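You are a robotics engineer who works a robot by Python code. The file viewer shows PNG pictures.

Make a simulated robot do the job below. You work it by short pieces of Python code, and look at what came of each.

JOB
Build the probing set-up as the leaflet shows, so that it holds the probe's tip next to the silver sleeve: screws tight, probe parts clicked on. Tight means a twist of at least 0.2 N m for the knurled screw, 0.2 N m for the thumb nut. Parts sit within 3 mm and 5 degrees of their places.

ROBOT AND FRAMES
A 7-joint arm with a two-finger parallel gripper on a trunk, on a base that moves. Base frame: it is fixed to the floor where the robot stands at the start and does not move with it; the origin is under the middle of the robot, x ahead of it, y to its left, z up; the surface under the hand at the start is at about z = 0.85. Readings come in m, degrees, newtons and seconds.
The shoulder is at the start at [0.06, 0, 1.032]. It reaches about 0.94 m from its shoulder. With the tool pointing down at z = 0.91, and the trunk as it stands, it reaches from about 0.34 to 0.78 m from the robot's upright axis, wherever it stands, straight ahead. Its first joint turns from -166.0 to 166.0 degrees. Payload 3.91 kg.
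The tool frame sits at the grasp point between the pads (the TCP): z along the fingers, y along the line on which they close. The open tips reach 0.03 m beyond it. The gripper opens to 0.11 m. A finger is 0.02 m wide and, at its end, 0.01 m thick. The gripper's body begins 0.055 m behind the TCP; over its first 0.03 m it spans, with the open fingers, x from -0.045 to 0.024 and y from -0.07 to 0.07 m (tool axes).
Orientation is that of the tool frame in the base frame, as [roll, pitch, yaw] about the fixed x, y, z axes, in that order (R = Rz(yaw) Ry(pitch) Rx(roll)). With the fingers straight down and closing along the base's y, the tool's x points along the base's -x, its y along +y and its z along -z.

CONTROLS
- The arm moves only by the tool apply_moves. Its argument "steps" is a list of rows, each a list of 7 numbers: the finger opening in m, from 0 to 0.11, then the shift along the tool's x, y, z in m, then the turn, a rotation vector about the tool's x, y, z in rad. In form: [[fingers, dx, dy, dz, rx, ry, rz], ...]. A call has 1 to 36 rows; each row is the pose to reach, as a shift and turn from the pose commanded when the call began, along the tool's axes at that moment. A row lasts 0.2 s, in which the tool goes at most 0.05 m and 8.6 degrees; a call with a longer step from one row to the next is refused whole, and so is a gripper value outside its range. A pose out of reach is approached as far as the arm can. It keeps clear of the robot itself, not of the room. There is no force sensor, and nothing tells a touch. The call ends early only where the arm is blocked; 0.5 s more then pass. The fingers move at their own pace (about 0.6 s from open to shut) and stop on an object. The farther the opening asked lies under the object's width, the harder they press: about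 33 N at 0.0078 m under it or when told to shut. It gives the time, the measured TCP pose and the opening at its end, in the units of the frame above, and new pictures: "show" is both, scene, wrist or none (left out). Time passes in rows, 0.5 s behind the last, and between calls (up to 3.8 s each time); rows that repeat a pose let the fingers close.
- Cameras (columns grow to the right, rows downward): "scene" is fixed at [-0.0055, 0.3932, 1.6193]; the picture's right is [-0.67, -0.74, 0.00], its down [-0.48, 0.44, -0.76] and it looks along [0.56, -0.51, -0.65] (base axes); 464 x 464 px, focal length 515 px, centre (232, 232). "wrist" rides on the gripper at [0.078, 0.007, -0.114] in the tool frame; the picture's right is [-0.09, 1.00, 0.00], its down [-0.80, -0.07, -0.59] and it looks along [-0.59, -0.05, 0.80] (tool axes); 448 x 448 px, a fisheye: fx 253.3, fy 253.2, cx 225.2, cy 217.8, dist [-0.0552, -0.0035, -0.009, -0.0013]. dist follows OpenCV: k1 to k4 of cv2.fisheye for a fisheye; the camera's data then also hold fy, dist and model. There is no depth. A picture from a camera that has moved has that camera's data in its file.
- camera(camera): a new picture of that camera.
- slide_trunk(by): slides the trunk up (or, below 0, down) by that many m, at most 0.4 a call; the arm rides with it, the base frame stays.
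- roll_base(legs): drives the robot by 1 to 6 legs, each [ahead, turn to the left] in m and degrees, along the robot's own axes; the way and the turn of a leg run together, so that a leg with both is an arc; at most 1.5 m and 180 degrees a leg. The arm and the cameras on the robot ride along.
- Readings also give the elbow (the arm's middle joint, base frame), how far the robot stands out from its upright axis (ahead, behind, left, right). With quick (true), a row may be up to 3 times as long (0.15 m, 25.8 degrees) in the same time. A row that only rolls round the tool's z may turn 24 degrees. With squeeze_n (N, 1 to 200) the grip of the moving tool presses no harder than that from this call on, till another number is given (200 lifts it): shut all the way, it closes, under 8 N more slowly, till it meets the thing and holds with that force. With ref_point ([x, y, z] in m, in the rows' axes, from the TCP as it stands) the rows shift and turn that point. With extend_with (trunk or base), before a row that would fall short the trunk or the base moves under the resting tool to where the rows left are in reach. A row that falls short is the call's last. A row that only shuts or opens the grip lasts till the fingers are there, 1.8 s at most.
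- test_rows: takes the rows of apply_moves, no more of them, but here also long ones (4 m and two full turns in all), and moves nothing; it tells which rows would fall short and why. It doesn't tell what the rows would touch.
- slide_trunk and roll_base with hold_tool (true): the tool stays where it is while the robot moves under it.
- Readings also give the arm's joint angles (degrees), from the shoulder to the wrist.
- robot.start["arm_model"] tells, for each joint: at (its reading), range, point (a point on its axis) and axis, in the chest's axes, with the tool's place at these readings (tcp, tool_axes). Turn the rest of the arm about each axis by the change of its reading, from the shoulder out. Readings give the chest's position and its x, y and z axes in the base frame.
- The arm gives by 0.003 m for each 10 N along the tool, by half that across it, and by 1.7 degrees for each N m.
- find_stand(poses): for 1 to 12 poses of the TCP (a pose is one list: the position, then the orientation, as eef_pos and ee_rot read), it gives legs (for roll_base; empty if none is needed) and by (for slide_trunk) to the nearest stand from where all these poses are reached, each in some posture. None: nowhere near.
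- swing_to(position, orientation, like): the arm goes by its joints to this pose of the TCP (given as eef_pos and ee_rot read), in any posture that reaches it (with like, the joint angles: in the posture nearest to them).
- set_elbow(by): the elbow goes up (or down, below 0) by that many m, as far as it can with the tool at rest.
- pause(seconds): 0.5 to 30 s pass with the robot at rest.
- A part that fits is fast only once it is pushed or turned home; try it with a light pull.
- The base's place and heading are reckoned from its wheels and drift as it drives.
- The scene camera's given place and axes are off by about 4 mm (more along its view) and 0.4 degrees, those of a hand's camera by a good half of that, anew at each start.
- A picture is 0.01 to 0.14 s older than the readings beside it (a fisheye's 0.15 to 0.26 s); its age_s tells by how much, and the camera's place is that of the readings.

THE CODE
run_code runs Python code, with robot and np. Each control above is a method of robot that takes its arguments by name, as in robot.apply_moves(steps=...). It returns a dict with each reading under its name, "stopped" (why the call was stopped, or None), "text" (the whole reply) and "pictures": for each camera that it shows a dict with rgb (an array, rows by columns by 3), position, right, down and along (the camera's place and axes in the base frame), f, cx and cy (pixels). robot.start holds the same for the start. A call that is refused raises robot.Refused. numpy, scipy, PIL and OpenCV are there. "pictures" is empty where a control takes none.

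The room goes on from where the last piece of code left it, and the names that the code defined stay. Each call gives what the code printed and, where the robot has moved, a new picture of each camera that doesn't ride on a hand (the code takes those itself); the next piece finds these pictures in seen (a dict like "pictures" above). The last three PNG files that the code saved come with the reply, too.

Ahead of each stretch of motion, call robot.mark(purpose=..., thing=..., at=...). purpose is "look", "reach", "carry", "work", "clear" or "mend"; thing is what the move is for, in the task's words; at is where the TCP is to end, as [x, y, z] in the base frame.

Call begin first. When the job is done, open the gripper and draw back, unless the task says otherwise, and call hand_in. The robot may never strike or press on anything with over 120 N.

Request:
begin()

```text
The code runs in /workdir/runs/start0.
time: 0.0
eef_pos: [0.2146, -0.3912, 1.0987]
ee_rot: [180.0, 0.0, -179.9]
grip_width: 0.1101
joint angles: [24.9, 10.1, -49.0, 105.8, 8.2, 67.7, -76.5]
elbow: [0.1323, -0.0629, 1.403]
trunk travel left (down, up): [-0.477, 0.133]
robot x, y, heading: [-0.0006, -0.0035, -0.1]
stands out: [0.262, 0.25, 0.258, 0.462]
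chest position: [0.0003, 0.0, 1.0326]
chest axes: [[1.0, 0.0, 0.0], [0.0, 1.0, 0.0], [0.0, 0.0, 1.0]]
at 0 s; pictures: scene
```

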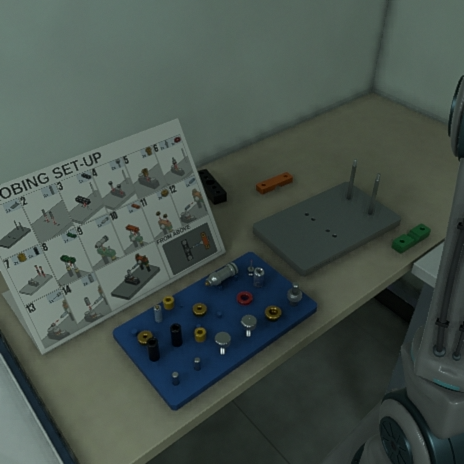

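```python
import numpy as np, cv2, json
from PIL import Image
s=robot.start
print({k:(v if k not in('pictures',) else None) for k,v in s.items()})
for k,p in s['pictures'].items():
    print(k,{a:b for a,b in p.items() if a!='rgb'})
r=robot.camera(camera='wrist')
print(r['text'])
p=r['pictures']['wrist']
print({a:b for a,b in p.items() if a!='rgb'})
def save(img,name,scale=2,box=None):
    im=Image.fromarray(img)
    if box: im=im.crop(box)
    im=im.resize((int(im.width*scale),int(im.height*scale)),Image.BICUBIC)
    im.save(name)
save(p['rgb'],'w0.png')
sc=s['pictures']['scene']['rgb']
save(sc,'s0.png',4,(0,110,240,360))
save(sc,'s1.png',3,(100,140,440,420))
```

```text
{'stopped': None, 'text': 'time: 0.0\neef_pos: [0.2146, -0.3912, 1.0987]\nee_rot: [180.0, 0.0, -179.9]\ngrip_width: 0.1101\njoint angles: [24.9, 10.1, -49.0, 105.8, 8.2, 67.7, -76.5]\nelbow: [0.1323, -0.0629, 1.403]\ntrunk travel left (down, up): [-0.477, 0.133]\nrobot x, y, heading: [-0.0006, -0.0035, -0.1]\nstands out: [0.262, 0.25, 0.258, 0.462]\nchest position: [0.0003, 0.0, 1.0326]\nchest axes: [[1.0, 0.0, 0.0], [0.0, 1.0, 0.0], [0.0, 0.0, 1.0]]', 'time': 0.0, 'eef_pos': [0.2146, -0.3912, 1.0987], 'ee_rot': [180.0, 0.0, -179.9], 'grip_width': 0.1101, 'joint angles': [24.9, 10.1, -49.0, 105.8, 8.2, 67.7, -76.5], 'elbow': [0.1323, -0.0629, 1.403], 'trunk travel left (down, up)': [-0.477, 0.133], 'robot x, y, heading': [-0.0006, -0.0035, -0.1], 'stands out': [0.262, 0.25, 0.258, 0.462], 'chest position': [0.0003, 0.0, 1.0326], 'chest axes': [[1.0, 0.0, 0.0], [0.0, 1.0, 0.0], [0.0, 0.0, 1.0]], 'pictures': None, 'arm_model': {'at': [24.86, 10.11, -48.98, 105.81, 8.24, 67.72, -76.54], 'range': [[-164.0, 164.0], [-84.0, 118.0], [-147.0, 147.0], [2.0, 147.0], [-164.0, 164.0], [-115.0, 115.0], [-172.0, 172.0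]], 'point': [[0.06, 0.0, -0.1599], [0.06, 0.0, 0.0001], [0.0782, -0.0084, 0.1123], [0.1307, -0.0642, 0.3698], [0.1634, -0.1775, 0.362], [0.2147, -0.3917, 0.2718], [0.2147, -0.3917, 0.2018]], 'axis': [[0.0, 0.0, -1.0], [0.4205, 0.9073, 0.0], [0.1593, -0.0738, 0.9845], [0.9499, 0.2832, -0.1325], [0.2155, -0.8999, -0.379], [0.9725, 0.2328, 0.0001], [0.0001, -0.0001, -1.0]], 'slides': [False, False, False, False, False, False, False], 'tcp': [0.2147, -0.3917, 0.0668], 'tool_axes': [[-1.0, -0.0001, -0.0001], [-0.0001, 1.0, -0.0001], [0.0001, -0.0001, -1.0]]}}
scene {'position': array([-0.0055,  0.3932,  1.6193]), 'right': array([-0.6745, -0.7382,  0.    ]), 'down': array([-0.4819,  0.4403, -0.7576]), 'along': array([ 0.5592, -0.511 , -0.6528]), 'f': 514.9, 'cx': 232.0, 'cy': 232.0, 'age_s': 0.126}
wrist {'position': array([ 0.137 , -0.3845,  1.2136]), 'right': array([ 8.89e-02,  9.96e-01, -9.00e-04]), 'down': array([ 0.8009, -0.071 ,  0.5946]), 'along': array([ 0.5921, -0.0536, -0.804 ]), 'f': 253.3, 'cx': 225.2, 'cy': 217.8, 'fy': 253.2, 'dist': array([-0.0552, -0.0035, -0.009 , -0.0013]), 'model': 'fisheye', 'age_s': 0.166}
taken
{'position': array([ 0.137 , -0.3845,  1.2136]), 'right': array([ 8.89e-02,  9.96e-01, -9.00e-04]), 'down': array([ 0.8009, -0.071 ,  0.5946]), 'along': array([ 0.5921, -0.0536, -0.804 ]), 'f': 253.3, 'cx': 225.2, 'cy': 217.8, 'fy': 253.2, 'dist': array([-0.0552, -0.0035, -0.009 , -0.0013]), 'model': 'fisheye', 'age_s': 0.166}
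at 0 s; pictures: w0.png, s0.png, s1.png
```

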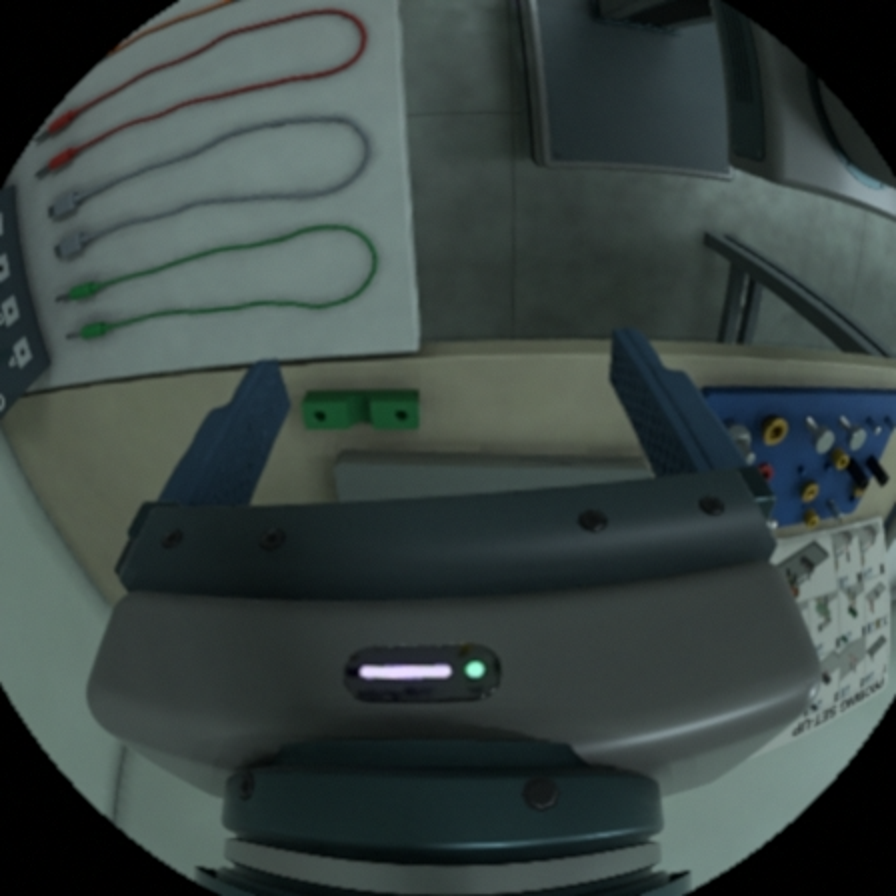

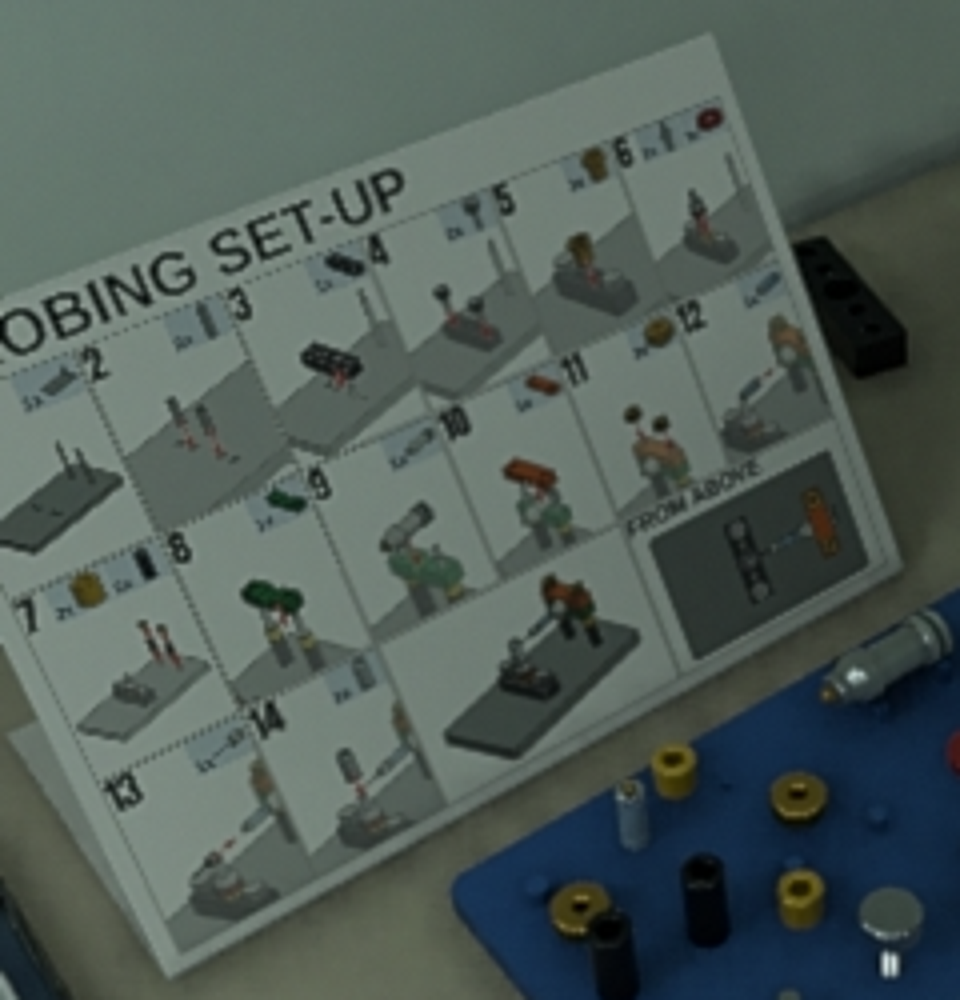

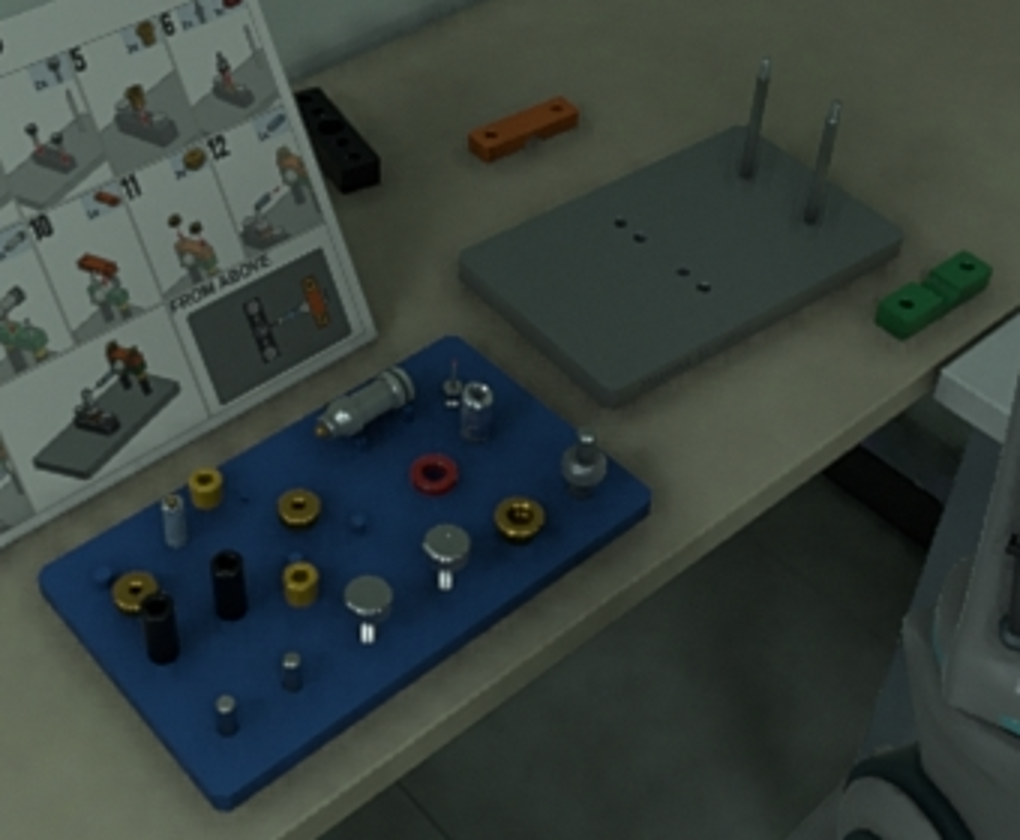

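```python
import time
from scipy.spatial.transform import Rotation as Rot
def ray(p,u,v):
    if p.get('model')=='fisheye':
        K=np.array([[p['f'],0,p['cx']],[0,p['fy'],p['cy']],[0,0,1.]])
        xd=(u-p['cx'])/p['f']; yd=(v-p['cy'])/p['fy']
        td=np.hypot(xd,yd); k=p['dist']; t=td
        for i in range(20):
            f=t*(1+k[0]*t**2+k[1]*t**4+k[2]*t**6+k[3]*t**8)-td
            df=1+3*k[0]*t**2+5*k[1]*t**4+7*k[2]*t**6+9*k[3]*t**8
            t-=f/df
        s=np.sin(t)/max(td,1e-9)
        d=np.array([xd*s,yd*s,np.cos(t)])
    else:
        d=np.array([(u-p['cx'])/p['f'],(v-p['cy'])/p['f'],1.])
    w=d[0]*np.array(p['right'])+d[1]*np.array(p['down'])+d[2]*np.array(p['along'])
    return w/np.linalg.norm(w)
def onz(p,u,v,z):
    d=ray(p,u,v); o=np.array(p['position'])
    return o+d*(z-o[2])/d[2]
def proj(p,X):
    X=np.atleast_2d(X)-np.array(p['position'])
    x=X@p['right'];y=X@p['down'];z=X@p['along']
    if p.get('model')=='fisheye':
        r=np.hypot(x,y);t=np.arctan2(r,z);k=p['dist']
        td=t*(1+k[0]*t**2+k[1]*t**4+k[2]*t**6+k[3]*t**8)
        s=td/np.maximum(r,1e-9)
        return np.stack([p['cx']+p['f']*x*s,p['cy']+p['fy']*y*s],-1)
    return np.stack([p['cx']+p['f']*x/z,p['cy']+p['f']*y/z],-1)
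S0=robot.start['pictures']['scene']; W0=p
for n,(u,v,z) in dict(plate1=(253,227,.862),plate2=(303,270,.862),plate3=(401,218,.862),plate4=(347,182,.862),
  post1=(349,199,.862),post2=(371,214,.862),h1=(307,214,.862),h4=(334,236,.862),
  tray1=(113,332,.862),tray2=(175,406,.862),tray3=(317,305,.862),tray4=(250,251,.862),
  green=(411,237,.862),orange=(274,181,.86),black=(213,186,.865),leafBL=(43,354,.85),leafBR=(226,252,.85),
  tabedge1=(140,460,.85),tabedge2=(440,240,.85),corner=(372,92,.85)).items():
    print(n,onz(S0,u,v,z).round(3))
print(onz(W0,181,204,.862))
save(sc,'s0.png',2)
```

```text
plate1 [ 0.624 -0.247  0.862]
plate2 [ 0.455 -0.227  0.862]
plate3 [ 0.415 -0.523  0.862]
plate4 [ 0.59  -0.546  0.862]
post1 [ 0.542 -0.493  0.862]
post2 [ 0.471 -0.484  0.862]
h1 [ 0.572 -0.373  0.862]
h4 [ 0.479 -0.358  0.862]
tray1 [0.583 0.152 0.862]
tray2 [0.387 0.159 0.862]
tray3 [ 0.373 -0.175  0.862]
tray4 [ 0.571 -0.186  0.862]
green [ 0.362 -0.482  0.862]
orange [ 0.72  -0.415  0.86 ]
black [ 0.803 -0.281  0.865]
leafBL [0.635 0.268 0.85 ]
leafBR [ 0.613 -0.154  0.85 ]
tabedge1 [0.358 0.25  0.85 ]
tabedge2 [ 0.318 -0.536  0.85 ]
corner [ 0.867 -1.038  0.85 ]
[ 0.36062956 -0.47937814  0.862     ]
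at 0 s; pictures: s0.png
```

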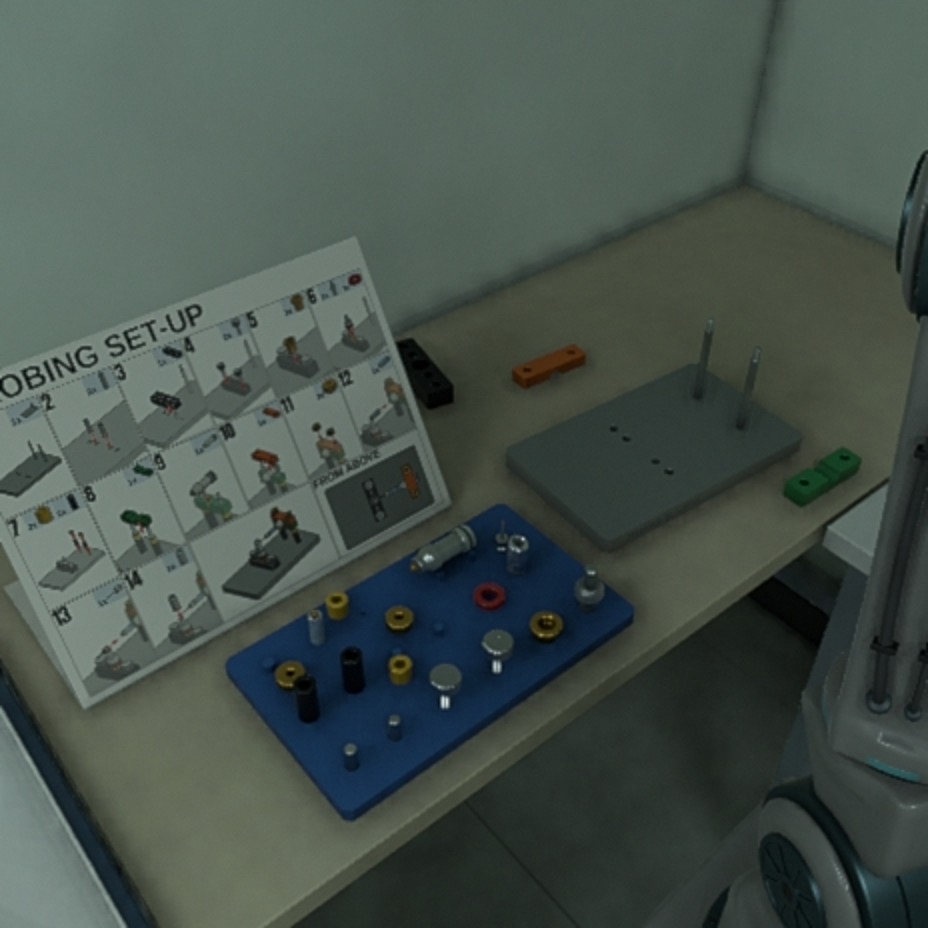

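```python
from scipy.optimize import least_squares
BL=onz(S0,42.5,354,.851);BR=onz(S0,226,252,.851)
e=(BR-BL)/np.linalg.norm(BR-BL); n=np.cross([0,0,1],e)
def f(x): return (proj(S0,BR+x[0]*(np.cos(x[1])*n+np.sin(x[1])*np.array([0,0,1])))[0]-[178,118.5])
o=least_squares(f,[.3,1.0]);print(o.x,np.degrees(o.x[1]),o.fun,np.linalg.norm(BR-BL),n)
LH=o.x[0];Lup=np.cos(o.x[1])*n+np.sin(o.x[1])*np.array([0,0,1]);Le=e;LW=np.linalg.norm(BR-BL)
print('TR',BR+LH*Lup,'TL',BL+LH*Lup)
def rect(p,O,ex,ey,w,h,res,gain=1.0):
    xs=np.arange(0,w,res);ys=np.arange(0,h,res)
    X=O+xs[None,:,None]*np.array(ex)+ys[:,None,None]*np.array(ey)
    uv=proj(p,X.reshape(-1,3)).reshape(len(ys),len(xs),2).astype(np.float32)
    im=cv2.remap(p['rgb'],uv[...,0],uv[...,1],cv2.INTER_CUBIC)
    return np.clip(im.astype(float)*gain,0,255).astype(np.uint8)
Image.fromarray(rect(S0,BL+LH*Lup,Le,-Lup,LW,LH,.0003,1.8)).save('leaf.png')
Image.fromarray(rect(S0,np.array([.9,.3,.862]),[0,-1,0],[-1,0,0],.95,.62,.0007,1.8)).save('top.png')
print(robot.find_stand(poses=[[.803,-.281,.87,180,0,180],[.72,-.415,.87,180,0,90],[.42,.11,.88,180,0,180],[.40,-.12,.88,180,0,180],[.36,-.48,.87,180,0,90]]))
```

```text
[0.30178265 1.04231887] 59.72047194341902 [1.93836058e-11 3.49587026e-12] 0.42250530397545744 [ 0.99859085 -0.05306894  0.        ]
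TR [ 0.76397305 -0.16139794  1.11161218] TL [0.78639496 0.26051199 1.11161218]
{'stopped': None, 'text': 'legs: [[0.0, -45.0], [0.3182, 0.0], [0.0, 45.0]]\nby: -0.2', 'legs': [[0.0, -45.0], [0.3182, 0.0], [0.0, 45.0]], 'by': -0.2, 'pictures': {}}
at 0 s; pictures: scene, leaf.png, top.png
```

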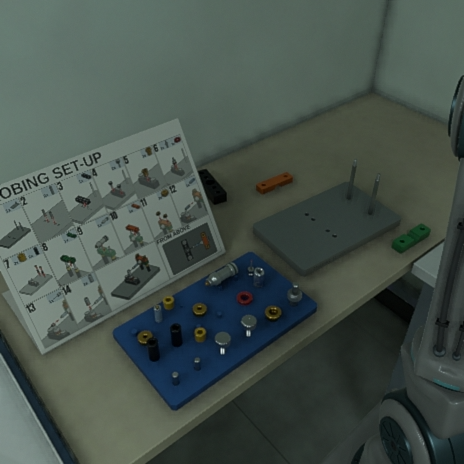

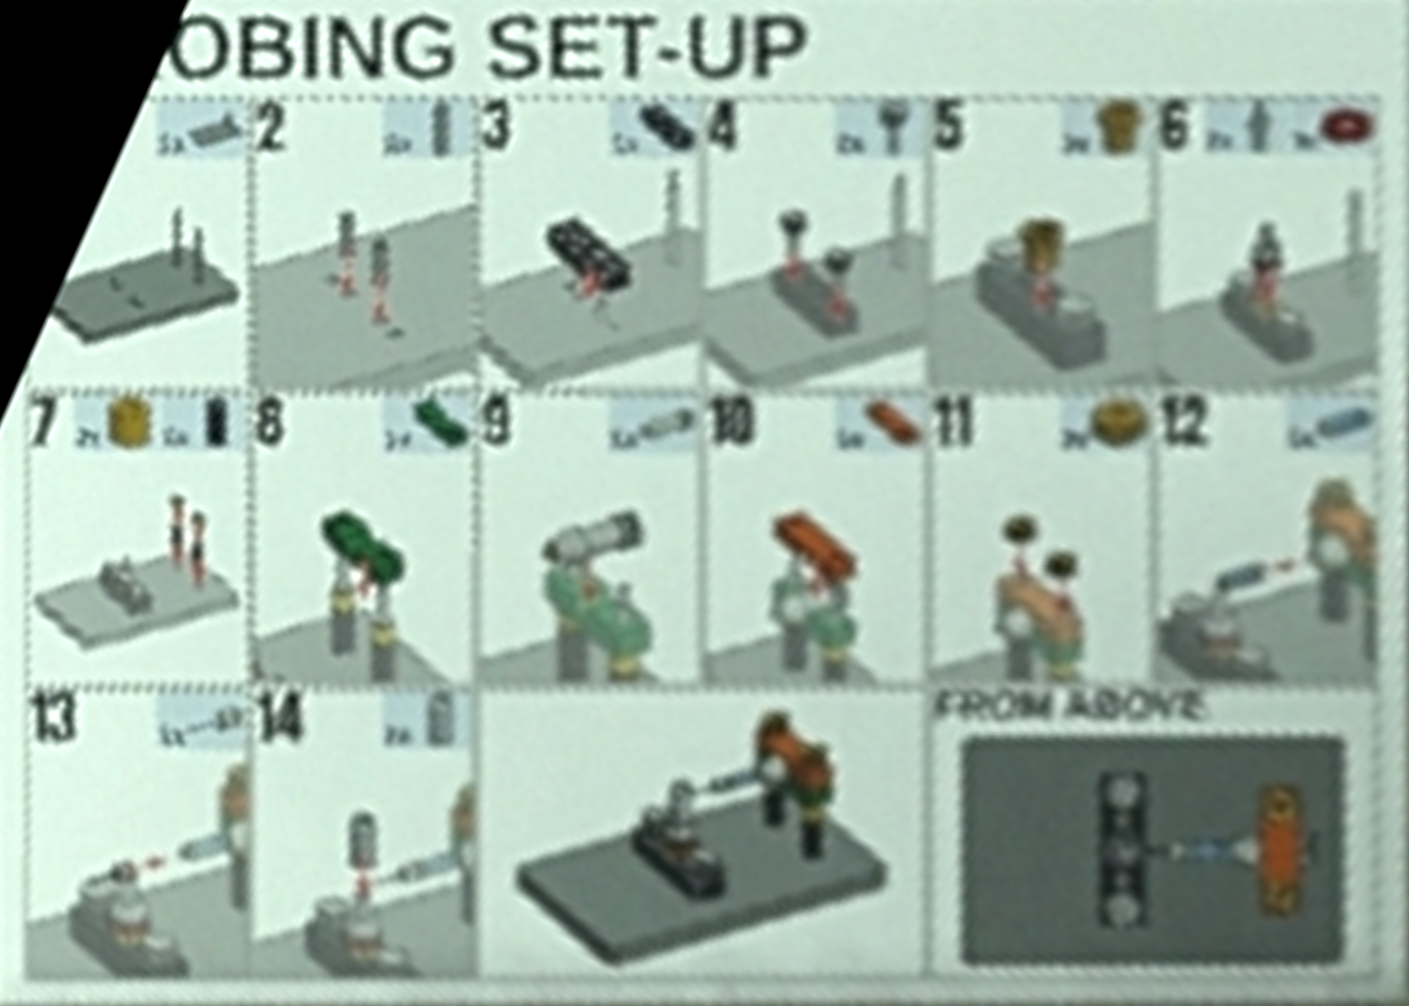

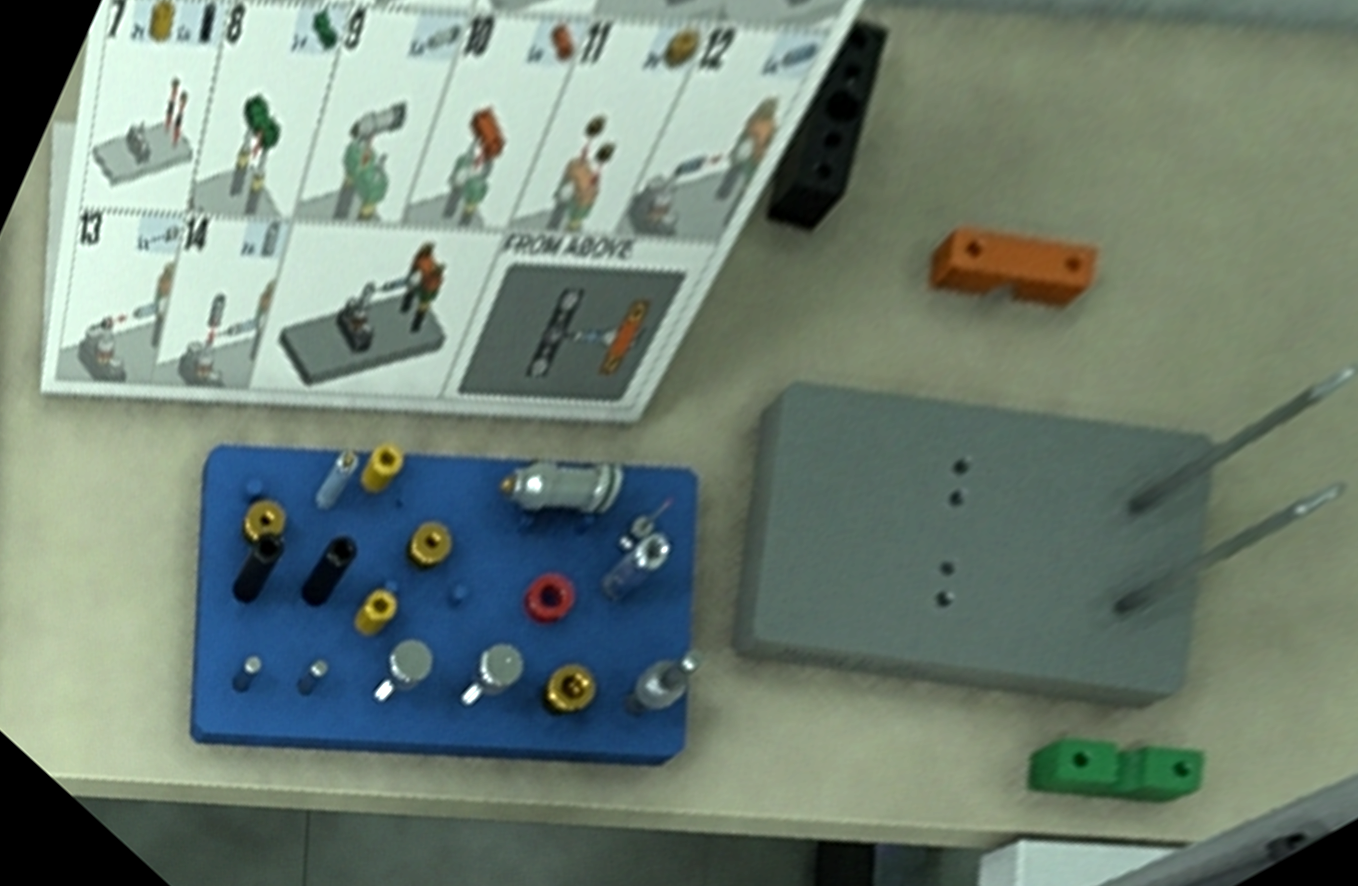

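```python
AM=robot.start['arm_model']
Q0=np.array(AM['at']);AP=np.array(AM['point']);AA=np.array(AM['axis']);AA/=np.linalg.norm(AA,axis=1)[:,None]
QR=np.array(AM['range'])
def fk(q,chest=(0,0,1.0326)):
    R=np.eye(3);t=np.zeros(3);pts=[];axs=[]
    for i in range(7):
        pts.append(R@AP[i]+t+chest);axs.append(R@AA[i])
        Ri=Rot.from_rotvec(AA[i]*np.radians(q[i]-Q0[i])).as_matrix()
        t=t+R@(AP[i]-Ri@AP[i]);R=R@Ri
    return R@np.array(AM['tcp'])+t+chest,R@np.array(AM['tool_axes']).T,np.array(pts),np.array(axs)
def ik(P,R,q0,chest=(0,0,1.0326),it=200):
    q=np.array(q0,float)
    for k in range(it):
        p,Rc,pts,axs=fk(q,chest)
        e=np.r_[P-p,0.3*Rot.from_matrix(R@Rc.T).as_rotvec()]
        if np.linalg.norm(e)<1e-5:break
        J=np.vstack([np.cross(axs,p-pts).T,0.3*axs.T])
        dq=J.T@np.linalg.solve(J@J.T+1e-4*np.eye(6),e)
        dq*=min(1,0.15/np.abs(dq).max())
        q=np.clip(q+np.degrees(dq),QR[:,0],QR[:,1])
    return q,np.linalg.norm(e)
def Rdown(yaw=0,tilt=0):
    # yaw 0: camera on the robot's side, closing along y. tilt>0: fingers lean away from the camera side
    return (Rot.from_euler('z',yaw,degrees=True)*Rot.from_euler('y',-tilt,degrees=True)).as_matrix()@np.diag([-1.,1,-1])
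print(Rdown(0,20))
for dx in (0,.06,.08,.10,.12):
  print('dx',dx)
  for nme,P,R in [('black',[.803,-.281,.875],Rdown(0)),('orange',[.72,-.415,.87],Rdown(-90)),('screw',[.41,-.03,.9],Rdown(0)),('screwhi',[.41,-.03,1.0],Rdown(0)),('post',[.542,-.493,1.0],Rdown(0))]:
    q,e=ik(np.array(P),R,[0,30,0,90,0,60,0],(dx,0,1.0326));print('  ',nme,q.round(0),round(e,4))
for z in (0,.2,.3):
    print(z,'base corner',onz(W0,268,82,z).round(3),onz(W0,365,88,z).round(3),'foot',onz(W0,353,119,z).round(3),onz(W0,440,175,z).round(3),onz(W0,370,137,z).round(3))
print('side table',onz(W0,209,175,.87),onz(W0,200,0,.87),onz(S0,413,264,.87))
print(proj(S0,[[.06,0,1.032],[.06,0,.87]]))
save(np.clip(W0['rgb']*1.8,0,255).astype(np.uint8),'w0.png',4,(200,0,448,200))
save(np.clip(S0['rgb']*2.2,0,255).astype(np.uint8),'s0.png',4,(230,230,464,464))
```

```text
[[-0.93969262  0.          0.34202014]
 [ 0.          1.          0.        ]
 [-0.34202014  0.         -0.93969262]]
dx 0
   black [ 21.  85.  -0.   4.   0.  87. -21.] 0.0518
   orange [ 31.  83. -17.   8.  17.  87.  56.] 0.0413
   screw [  4.  16.  -1. 134.   0.  30.  -5.] 0.0
   screwhi [  4.   4.  -1. 128.   0.  48.  -5.] 0.0
   post [ 44.  56.  -5.  41.   4.  83. -47.] 0.0
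dx 0.06
   black [ 22.  83.  -1.   6.   1.  90. -22.] 0.0056
   orange [ 31.  77. -20.  22.  19.  82.  51.] 0.0
   screw [  5.  10.  -1. 144.   0.  27.  -6.] 0.0
   screwhi [  4.  -4.  -2. 137.  -0.  47.  -6.] 0.0
   post [ 46.  47.  -6.  59.   5.  74. -52.] 0.0
dx 0.08
   black [ 23.  71.  -1.  33.   1.  77. -23.] 0.0
   orange [ 29.  69. -20.  38.  20.  75.  48.] 0.0
   screw [  5.   7.  -2. 147.   0.  26.  -7.] 0.0004
   screwhi [  4.  -7.  -2. 140.  -0.  47.  -6.] 0.0
   post [ 47.  44.  -7.  64.   5.  72. -54.] 0.0
dx 0.1
   black [ 23.  65.  -2.  45.   2.  70. -24.] 0.0
   orange [ 29.  65. -21.  48.  20.  70.  45.] 0.0
   screw [  5.   5.  -2. 147.   0.  25.  -7.] 0.0354
   screwhi [  4. -11.  -3. 143.  -1.  48.  -6.] 0.0
   post [ 48.  42.  -7.  68.   5.  70. -55.] 0.0
dx 0.12
   black [ 24.  60.  -2.  54.   2.  66. -25.] 0.0
   orange [ 28.  62. -21.  55.  20.  66.  43.] 0.0
   screw [  5.   2.  -2. 147.   0.  24.  -8.] 0.0701
   screwhi [  4. -14.  -3. 146.  -1.  48.  -6.] 0.0
   post [ 49.  40.  -8.  72.   6.  68. -57.] 0.0
0 base corner [ 0.258 -0.194  0.   ] [0.253 0.339 0.   ] foot [0.44  0.269 0.   ] [0.774 1.18  0.   ] [0.539 0.397 0.   ]
0.2 base corner [ 0.238 -0.226  0.2  ] [0.234 0.22  0.2  ] foot [0.39  0.162 0.2  ] [0.669 0.922 0.2  ] [0.473 0.268 0.2  ]
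0.3 base corner [ 0.228 -0.241  0.3  ] [0.224 0.16  0.3  ] foot [0.365 0.108 0.3  ] [0.617 0.794 0.3  ] [0.44  0.204 0.3  ]
side table [ 0.30741075 -0.42469864  0.87      ] [ 0.03706559 -0.40869568  0.87      ] [ 0.30727523 -0.402402    0.87      ]
[[436.0557658  431.21938511]
 [406.36021693 489.18879321]]
at 0 s; pictures: w0.png, s0.png
```

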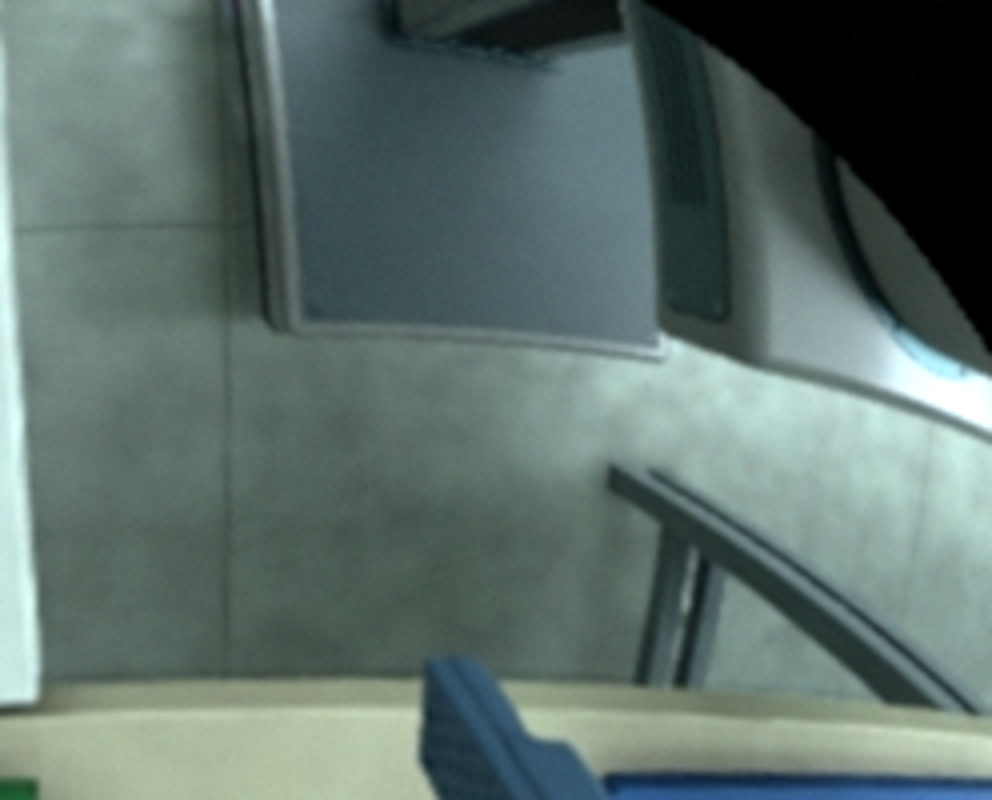

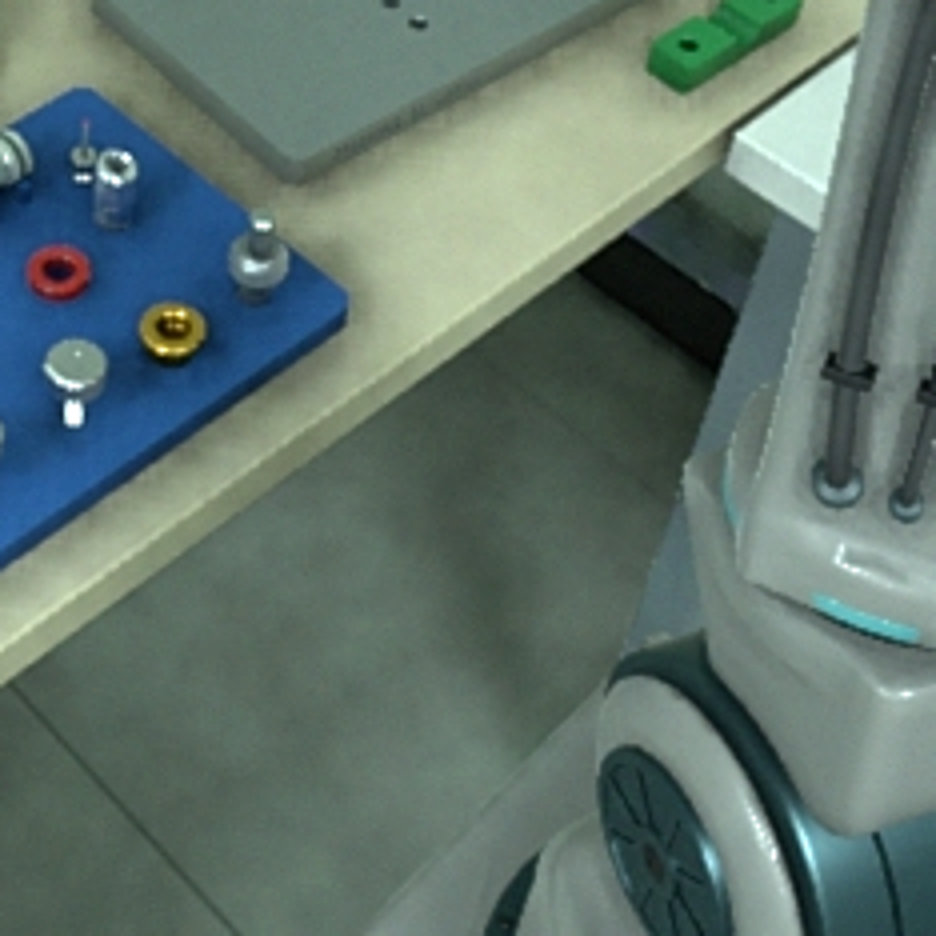

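```python
import pickle
LOG=[];PICS={}
def Rof(r): return Rot.from_euler('xyz',r['ee_rot'],degrees=True).as_matrix()
robot.mark(purpose='reach',thing='dowel pins',at=[0.29,-0.391,1.099])
r=robot.roll_base(legs=[[0.075,0]])
print(r['text'])
print({a:b for a,b in r['pictures']['scene'].items() if a!='rgb'})
S1=r['pictures']['scene']
last=r
cmdP=np.array(r['eef_pos']);cmdR=Rof(r);cmdG=0.11
def snap(name):
    p=robot.camera(camera='wrist')['pictures']['wrist']
    p['P']=np.array(last['eef_pos']);p['R']=Rof(last);p['g']=last['grip_width'];p['cP']=cmdP.copy();p['cR']=cmdR.copy();p['q']=last['joint angles']
    PICS[name]=p;pickle.dump(PICS,open('pics.pkl','wb'));return p
PICS['S0']=S0;PICS['S1']=S1
W0['P']=np.array(robot.start['eef_pos']);W0['R']=Rof(robot.start);PICS['W0']=W0
p=snap('W1');save(p['rgb'],'w.png',2)
print(p['R'].T@(p['position']-p['P']),W0['R'].T@(W0['position']-W0['P']))
print(p['R'].T@np.array([p['right'],p['down'],p['along']]).T)
print(W0['R'].T@np.array([W0['right'],W0['down'],W0['along']]).T)
```

```text
time: 1.3
eef_pos: [0.2888, -0.3915, 1.0991]
ee_rot: [180.0, 0.0, -179.9]
grip_width: 0.1101
joint angles: [24.9, 10.1, -49.0, 105.8, 8.2, 67.7, -76.5]
elbow: [0.2078, -0.0642, 1.4039]
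trunk travel left (down, up): [-0.477, 0.133]
robot x, y, heading: [0.0739, 0.0017, -0.1]
stands out: [0.262, 0.25, 0.258, 0.462]
chest position: [0.0739, -0.0003, 1.0319]
chest axes: [[1.0, 0.0007, -0.0004], [-0.0007, 1.0, 0.0001], [0.0004, -0.0001, 1.0]]
{'position': array([-0.0055,  0.3932,  1.6193]), 'right': array([-0.6745, -0.7382,  0.    ]), 'down': array([-0.4819,  0.4403, -0.7576]), 'along': array([ 0.5592, -0.511 , -0.6528]), 'f': 514.9, 'cx': 232.0, 'cy': 232.0, 'age_s': 0.074}
[ 0.07708924  0.00623456 -0.1133    ] [ 0.07758819  0.00683543 -0.1149    ]
[[-0.08793874 -0.80147922 -0.59150764]
 [ 0.99614804 -0.06989895 -0.05343246]
 [ 0.0015     -0.594       0.8045    ]]
[[-9.06382117e-02 -8.00774862e-01 -5.92005549e-01]
 [ 9.95843323e-01 -7.23977253e-02 -5.46333273e-02]
 [ 9.00000000e-04 -5.94600000e-01  8.04000000e-01]]
at 1 s; pictures: scene, w.png
```

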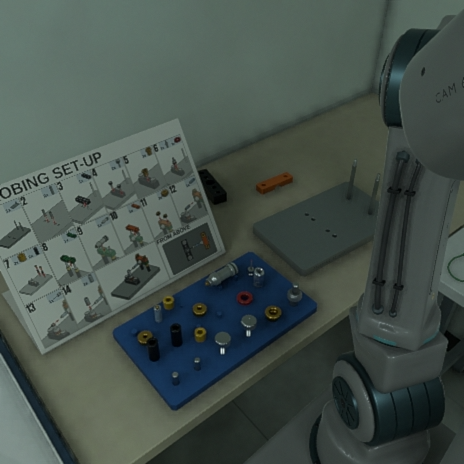

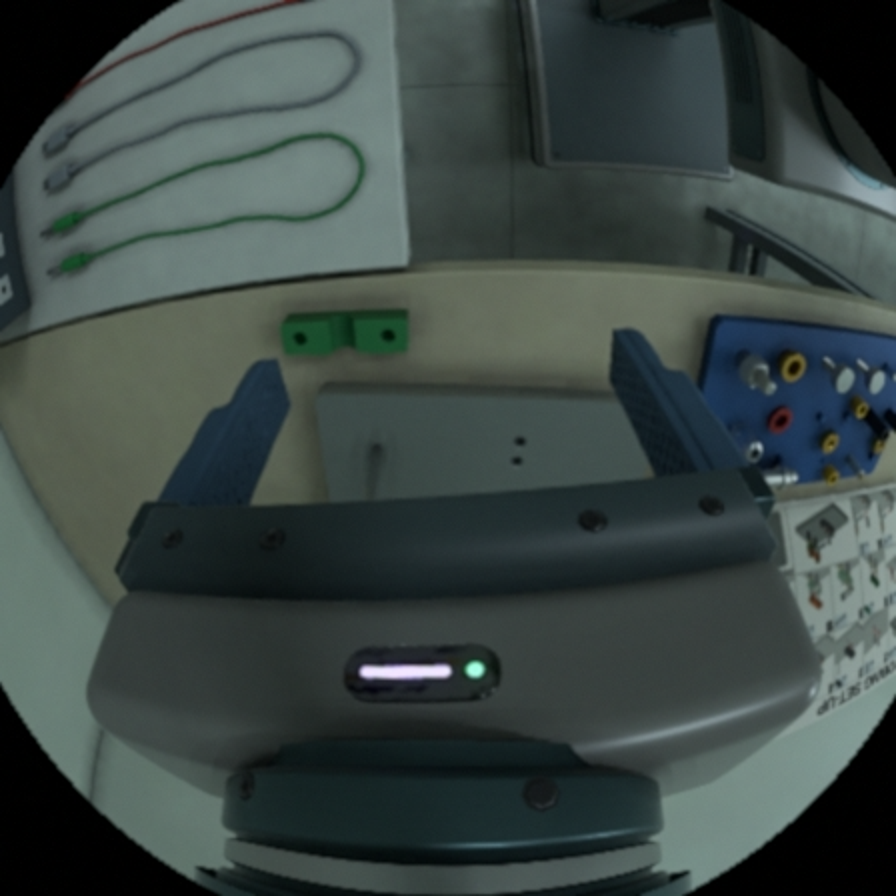

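```python
from scipy.spatial.transform import Slerp
def path_rows(wps,v=0.045,w=8.0,ease=True):
    # wps: list of (P,R,g[,v]); returns absolute poses, one per row
    out=[];P0,R0,g0=cmdP,cmdR,cmdG
    for k,wp in enumerate(wps):
        P1=P0 if wp[0] is None else np.array(wp[0],float);R1=R0 if wp[1] is None else wp[1];g1=g0 if wp[2] is None else wp[2]
        vv=wp[3] if len(wp)>3 else v
        rv=Rot.from_matrix(R0.T@R1).as_rotvec()
        n=max(1,int(np.ceil(max(np.linalg.norm(P1-P0)/vv,np.degrees(np.linalg.norm(rv))/w)-1e-6)))
        ts=np.arange(1,n+1)/n
        if ease and n>=3:
            wt=np.ones(n+(k==0)*1+(k==len(wps)-1)*1)
            if k==0: wt[0]=.5
            if k==len(wps)-1: wt[-1]=.5
            ts=np.cumsum(wt)/wt.sum()
        for t in ts: out.append((P0+t*(P1-P0),R0@Rot.from_rotvec(rv*t).as_matrix(),g1))
        P0,R0,g0=P1,R1,g1
    return out
def torows(poses): return [[float(g),*map(float,cmdR.T@(P-cmdP)),*map(float,Rot.from_matrix(cmdR.T@R).as_rotvec())] for P,R,g in poses]
def run(poses,**kw):
    global cmdP,cmdR,cmdG,last
    while poses:
        ch,poses=poses[:36],poses[36:]
        r=robot.apply_moves(steps=torows(ch),**kw);last=r
        cmdP,cmdR,cmdG=ch[-1][0].copy(),ch[-1][1].copy(),ch[-1][2]
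        e=np.array(r['eef_pos'])-cmdP;er=np.degrees(Rot.from_matrix(Rof(r)@cmdR.T).as_rotvec())
        LOG.append(dict(t=r['time'],cP=cmdP.copy(),cR=cmdR.copy(),P=np.array(r['eef_pos']),R=Rof(r),g=r['grip_width'],q=r['joint angles']))
        print('t',r['time'],'pos',r['eef_pos'],'err mm',(e*1e3).round(1),'deg',er.round(2),'grip',r['grip_width'],'q',r['joint angles'],'chest z',r['chest position'][2])
        if r['stopped']: print('STOPPED',r['stopped'],r['text']);return r
    return r
def go(wps,v=0.045,w=8.0,ease=True,**kw): return run(path_rows(wps,v,w,ease),**kw)
def test(wps,**kw):
    ps=[];P0,R0,g0=cmdP,cmdR,cmdG
    print(robot.test_rows(steps=torows([(np.array(a[0]),a[1],a[2]) for a in wps]))['text'])
def camtool(p):
    Rc=np.array([p['right'],p['down'],p['along']]).T
    return (p['cR'].T@(p['position']-p['cP'])*1e3).round(2),(p['R'].T@(p['position']-p['P'])*1e3).round(2)
def show(p,name,scale=2,box=None,gain=1.6):
    save(np.clip(p['rgb']*gain,0,255).astype(np.uint8),name,scale,box)
cmdP=np.array([0.2887,-0.3913,1.0990]);cmdR=Rdown(0.05)
print(PICS['W1']['position'])
test([([.53,-.33,1.05],Rdown(0),.11),([.54,-.05,1.03],Rdown(0),.11),([.62,.06,1.09],Rdown(0,48),.11),([.42,.12,.96],Rdown(0),.03),([.42,.12,.90],Rdown(0),.03),([.41,-.03,.90],Rdown(0),.03),([.803,-.28,1.0],Rdown(0),.06),([.803,-.28,.89],Rdown(0),.06)])
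robot.mark(purpose='look',thing='base plate and parts tray',at=[.54,-.05,1.03])
go([([.55,-.33,1.03],Rdown(0),.11)])
p=snap('A1');show(p,'a.png');print(camtool(p))
go([([.55,-.05,1.02],Rdown(0),.11)])
p=snap('A2');show(p,'b.png');print(camtool(p))
```

```text
[ 0.2117 -0.3854  1.2124]
would fall short: row 7, 8 (row 7: the arm is stretched; short by 0.013 m and 0.0 degrees; another posture of the arm reaches the last pose; with extend_with the robot looks for a place from which the rows are in reach)
t 3.6 pos [0.5513, -0.3292, 1.028] err mm [ 1.3  0.8 -2. ] deg [0.  0.  0.1] grip 0.1101 q [12.1, 30.6, -37.3, 90.2, 19.7, 65.9, -53.6] chest z 1.0324
(array([  76.7,    7.4, -113.3]), array([  77.99,    6.74, -115.3 ]))
t 5.7 pos [0.552, -0.0503, 1.0183] err mm [ 2.  -0.3 -1.7] deg [-0.1 -0.   0.1] grip 0.1101 q [-23.3, 13.8, -34.5, 113.9, 9.4, 54.9, -15.9] chest z 1.0321
(array([  76.4,    5.8, -112.6]), array([  78.39,    6.04, -114.31]))
at 6 s; pictures: scene, a.png, b.png
```

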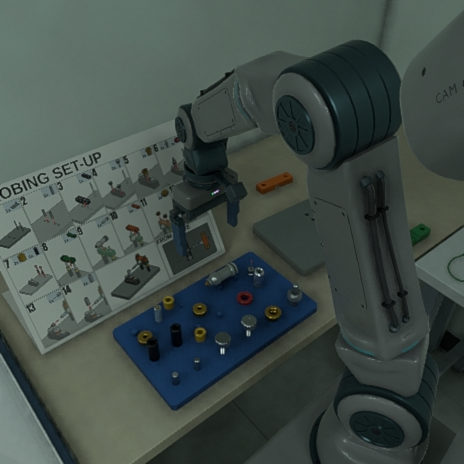

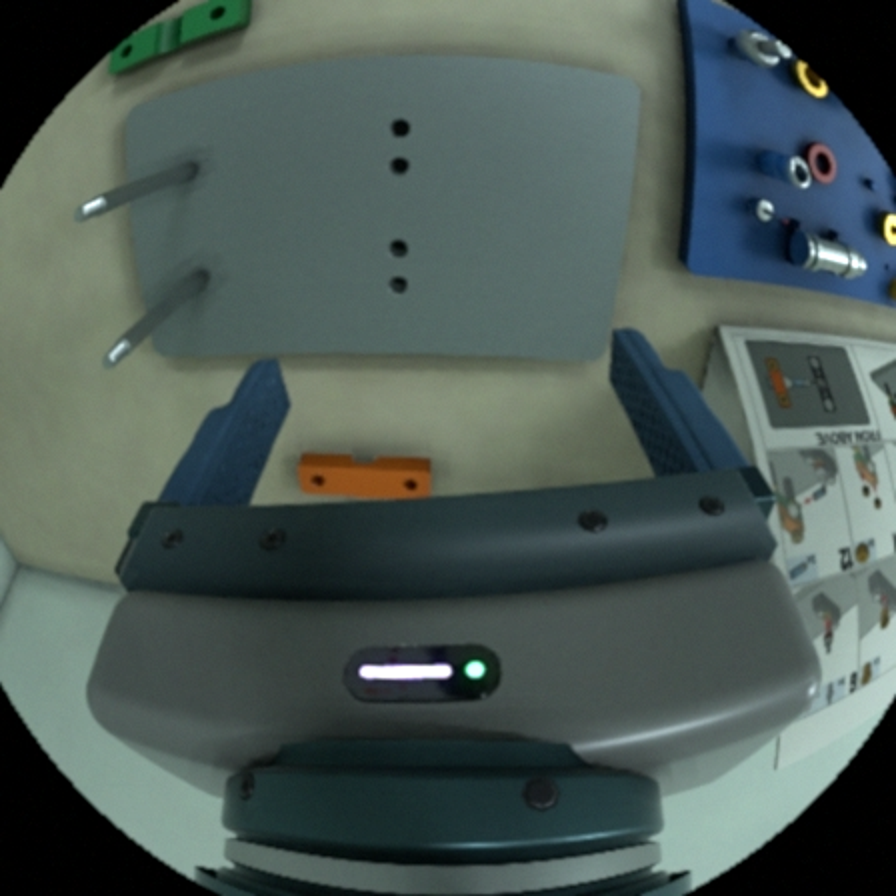

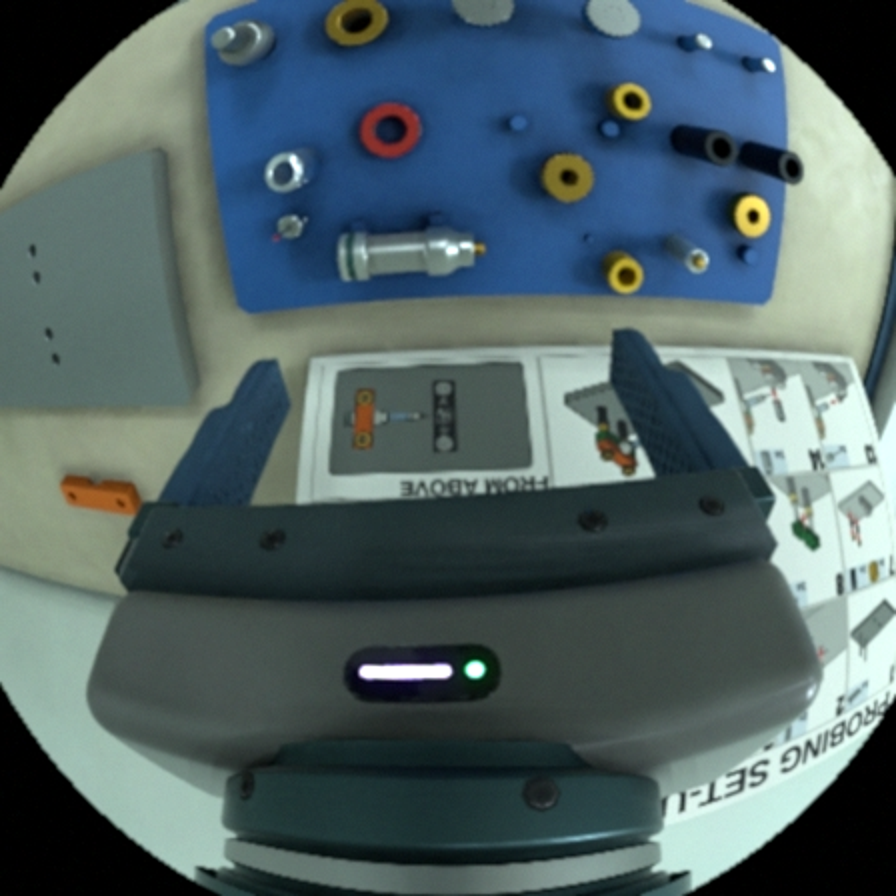

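```python
robot.mark(purpose='look',thing='leaflet',at=[.63,.06,1.08])
go([([.63,.06,1.08],Rdown(0,46),.11)])
p=snap('A3');show(p,'a.png',gain=1.2);print(camtool(p))
im=rect(p,BL+LH*Lup,Le,-Lup,LW,LH,.00025,1.3)
Image.fromarray(im).save('leaf.png')
```

```text
t 7.8 pos [0.6295, 0.0611, 1.0801] err mm [-0.5  1.1  0.1] deg [ 0.07  0.1  -0.13] grip 0.1101 q [-49.8, 3.7, -41.5, 125.5, -35.0, 7.7, 42.5] chest z 1.0321
(array([  75.15,    8.2 , -114.96]), array([  75.09,    6.83, -114.41]))
at 8 s; pictures: scene, a.png, leaf.png
```

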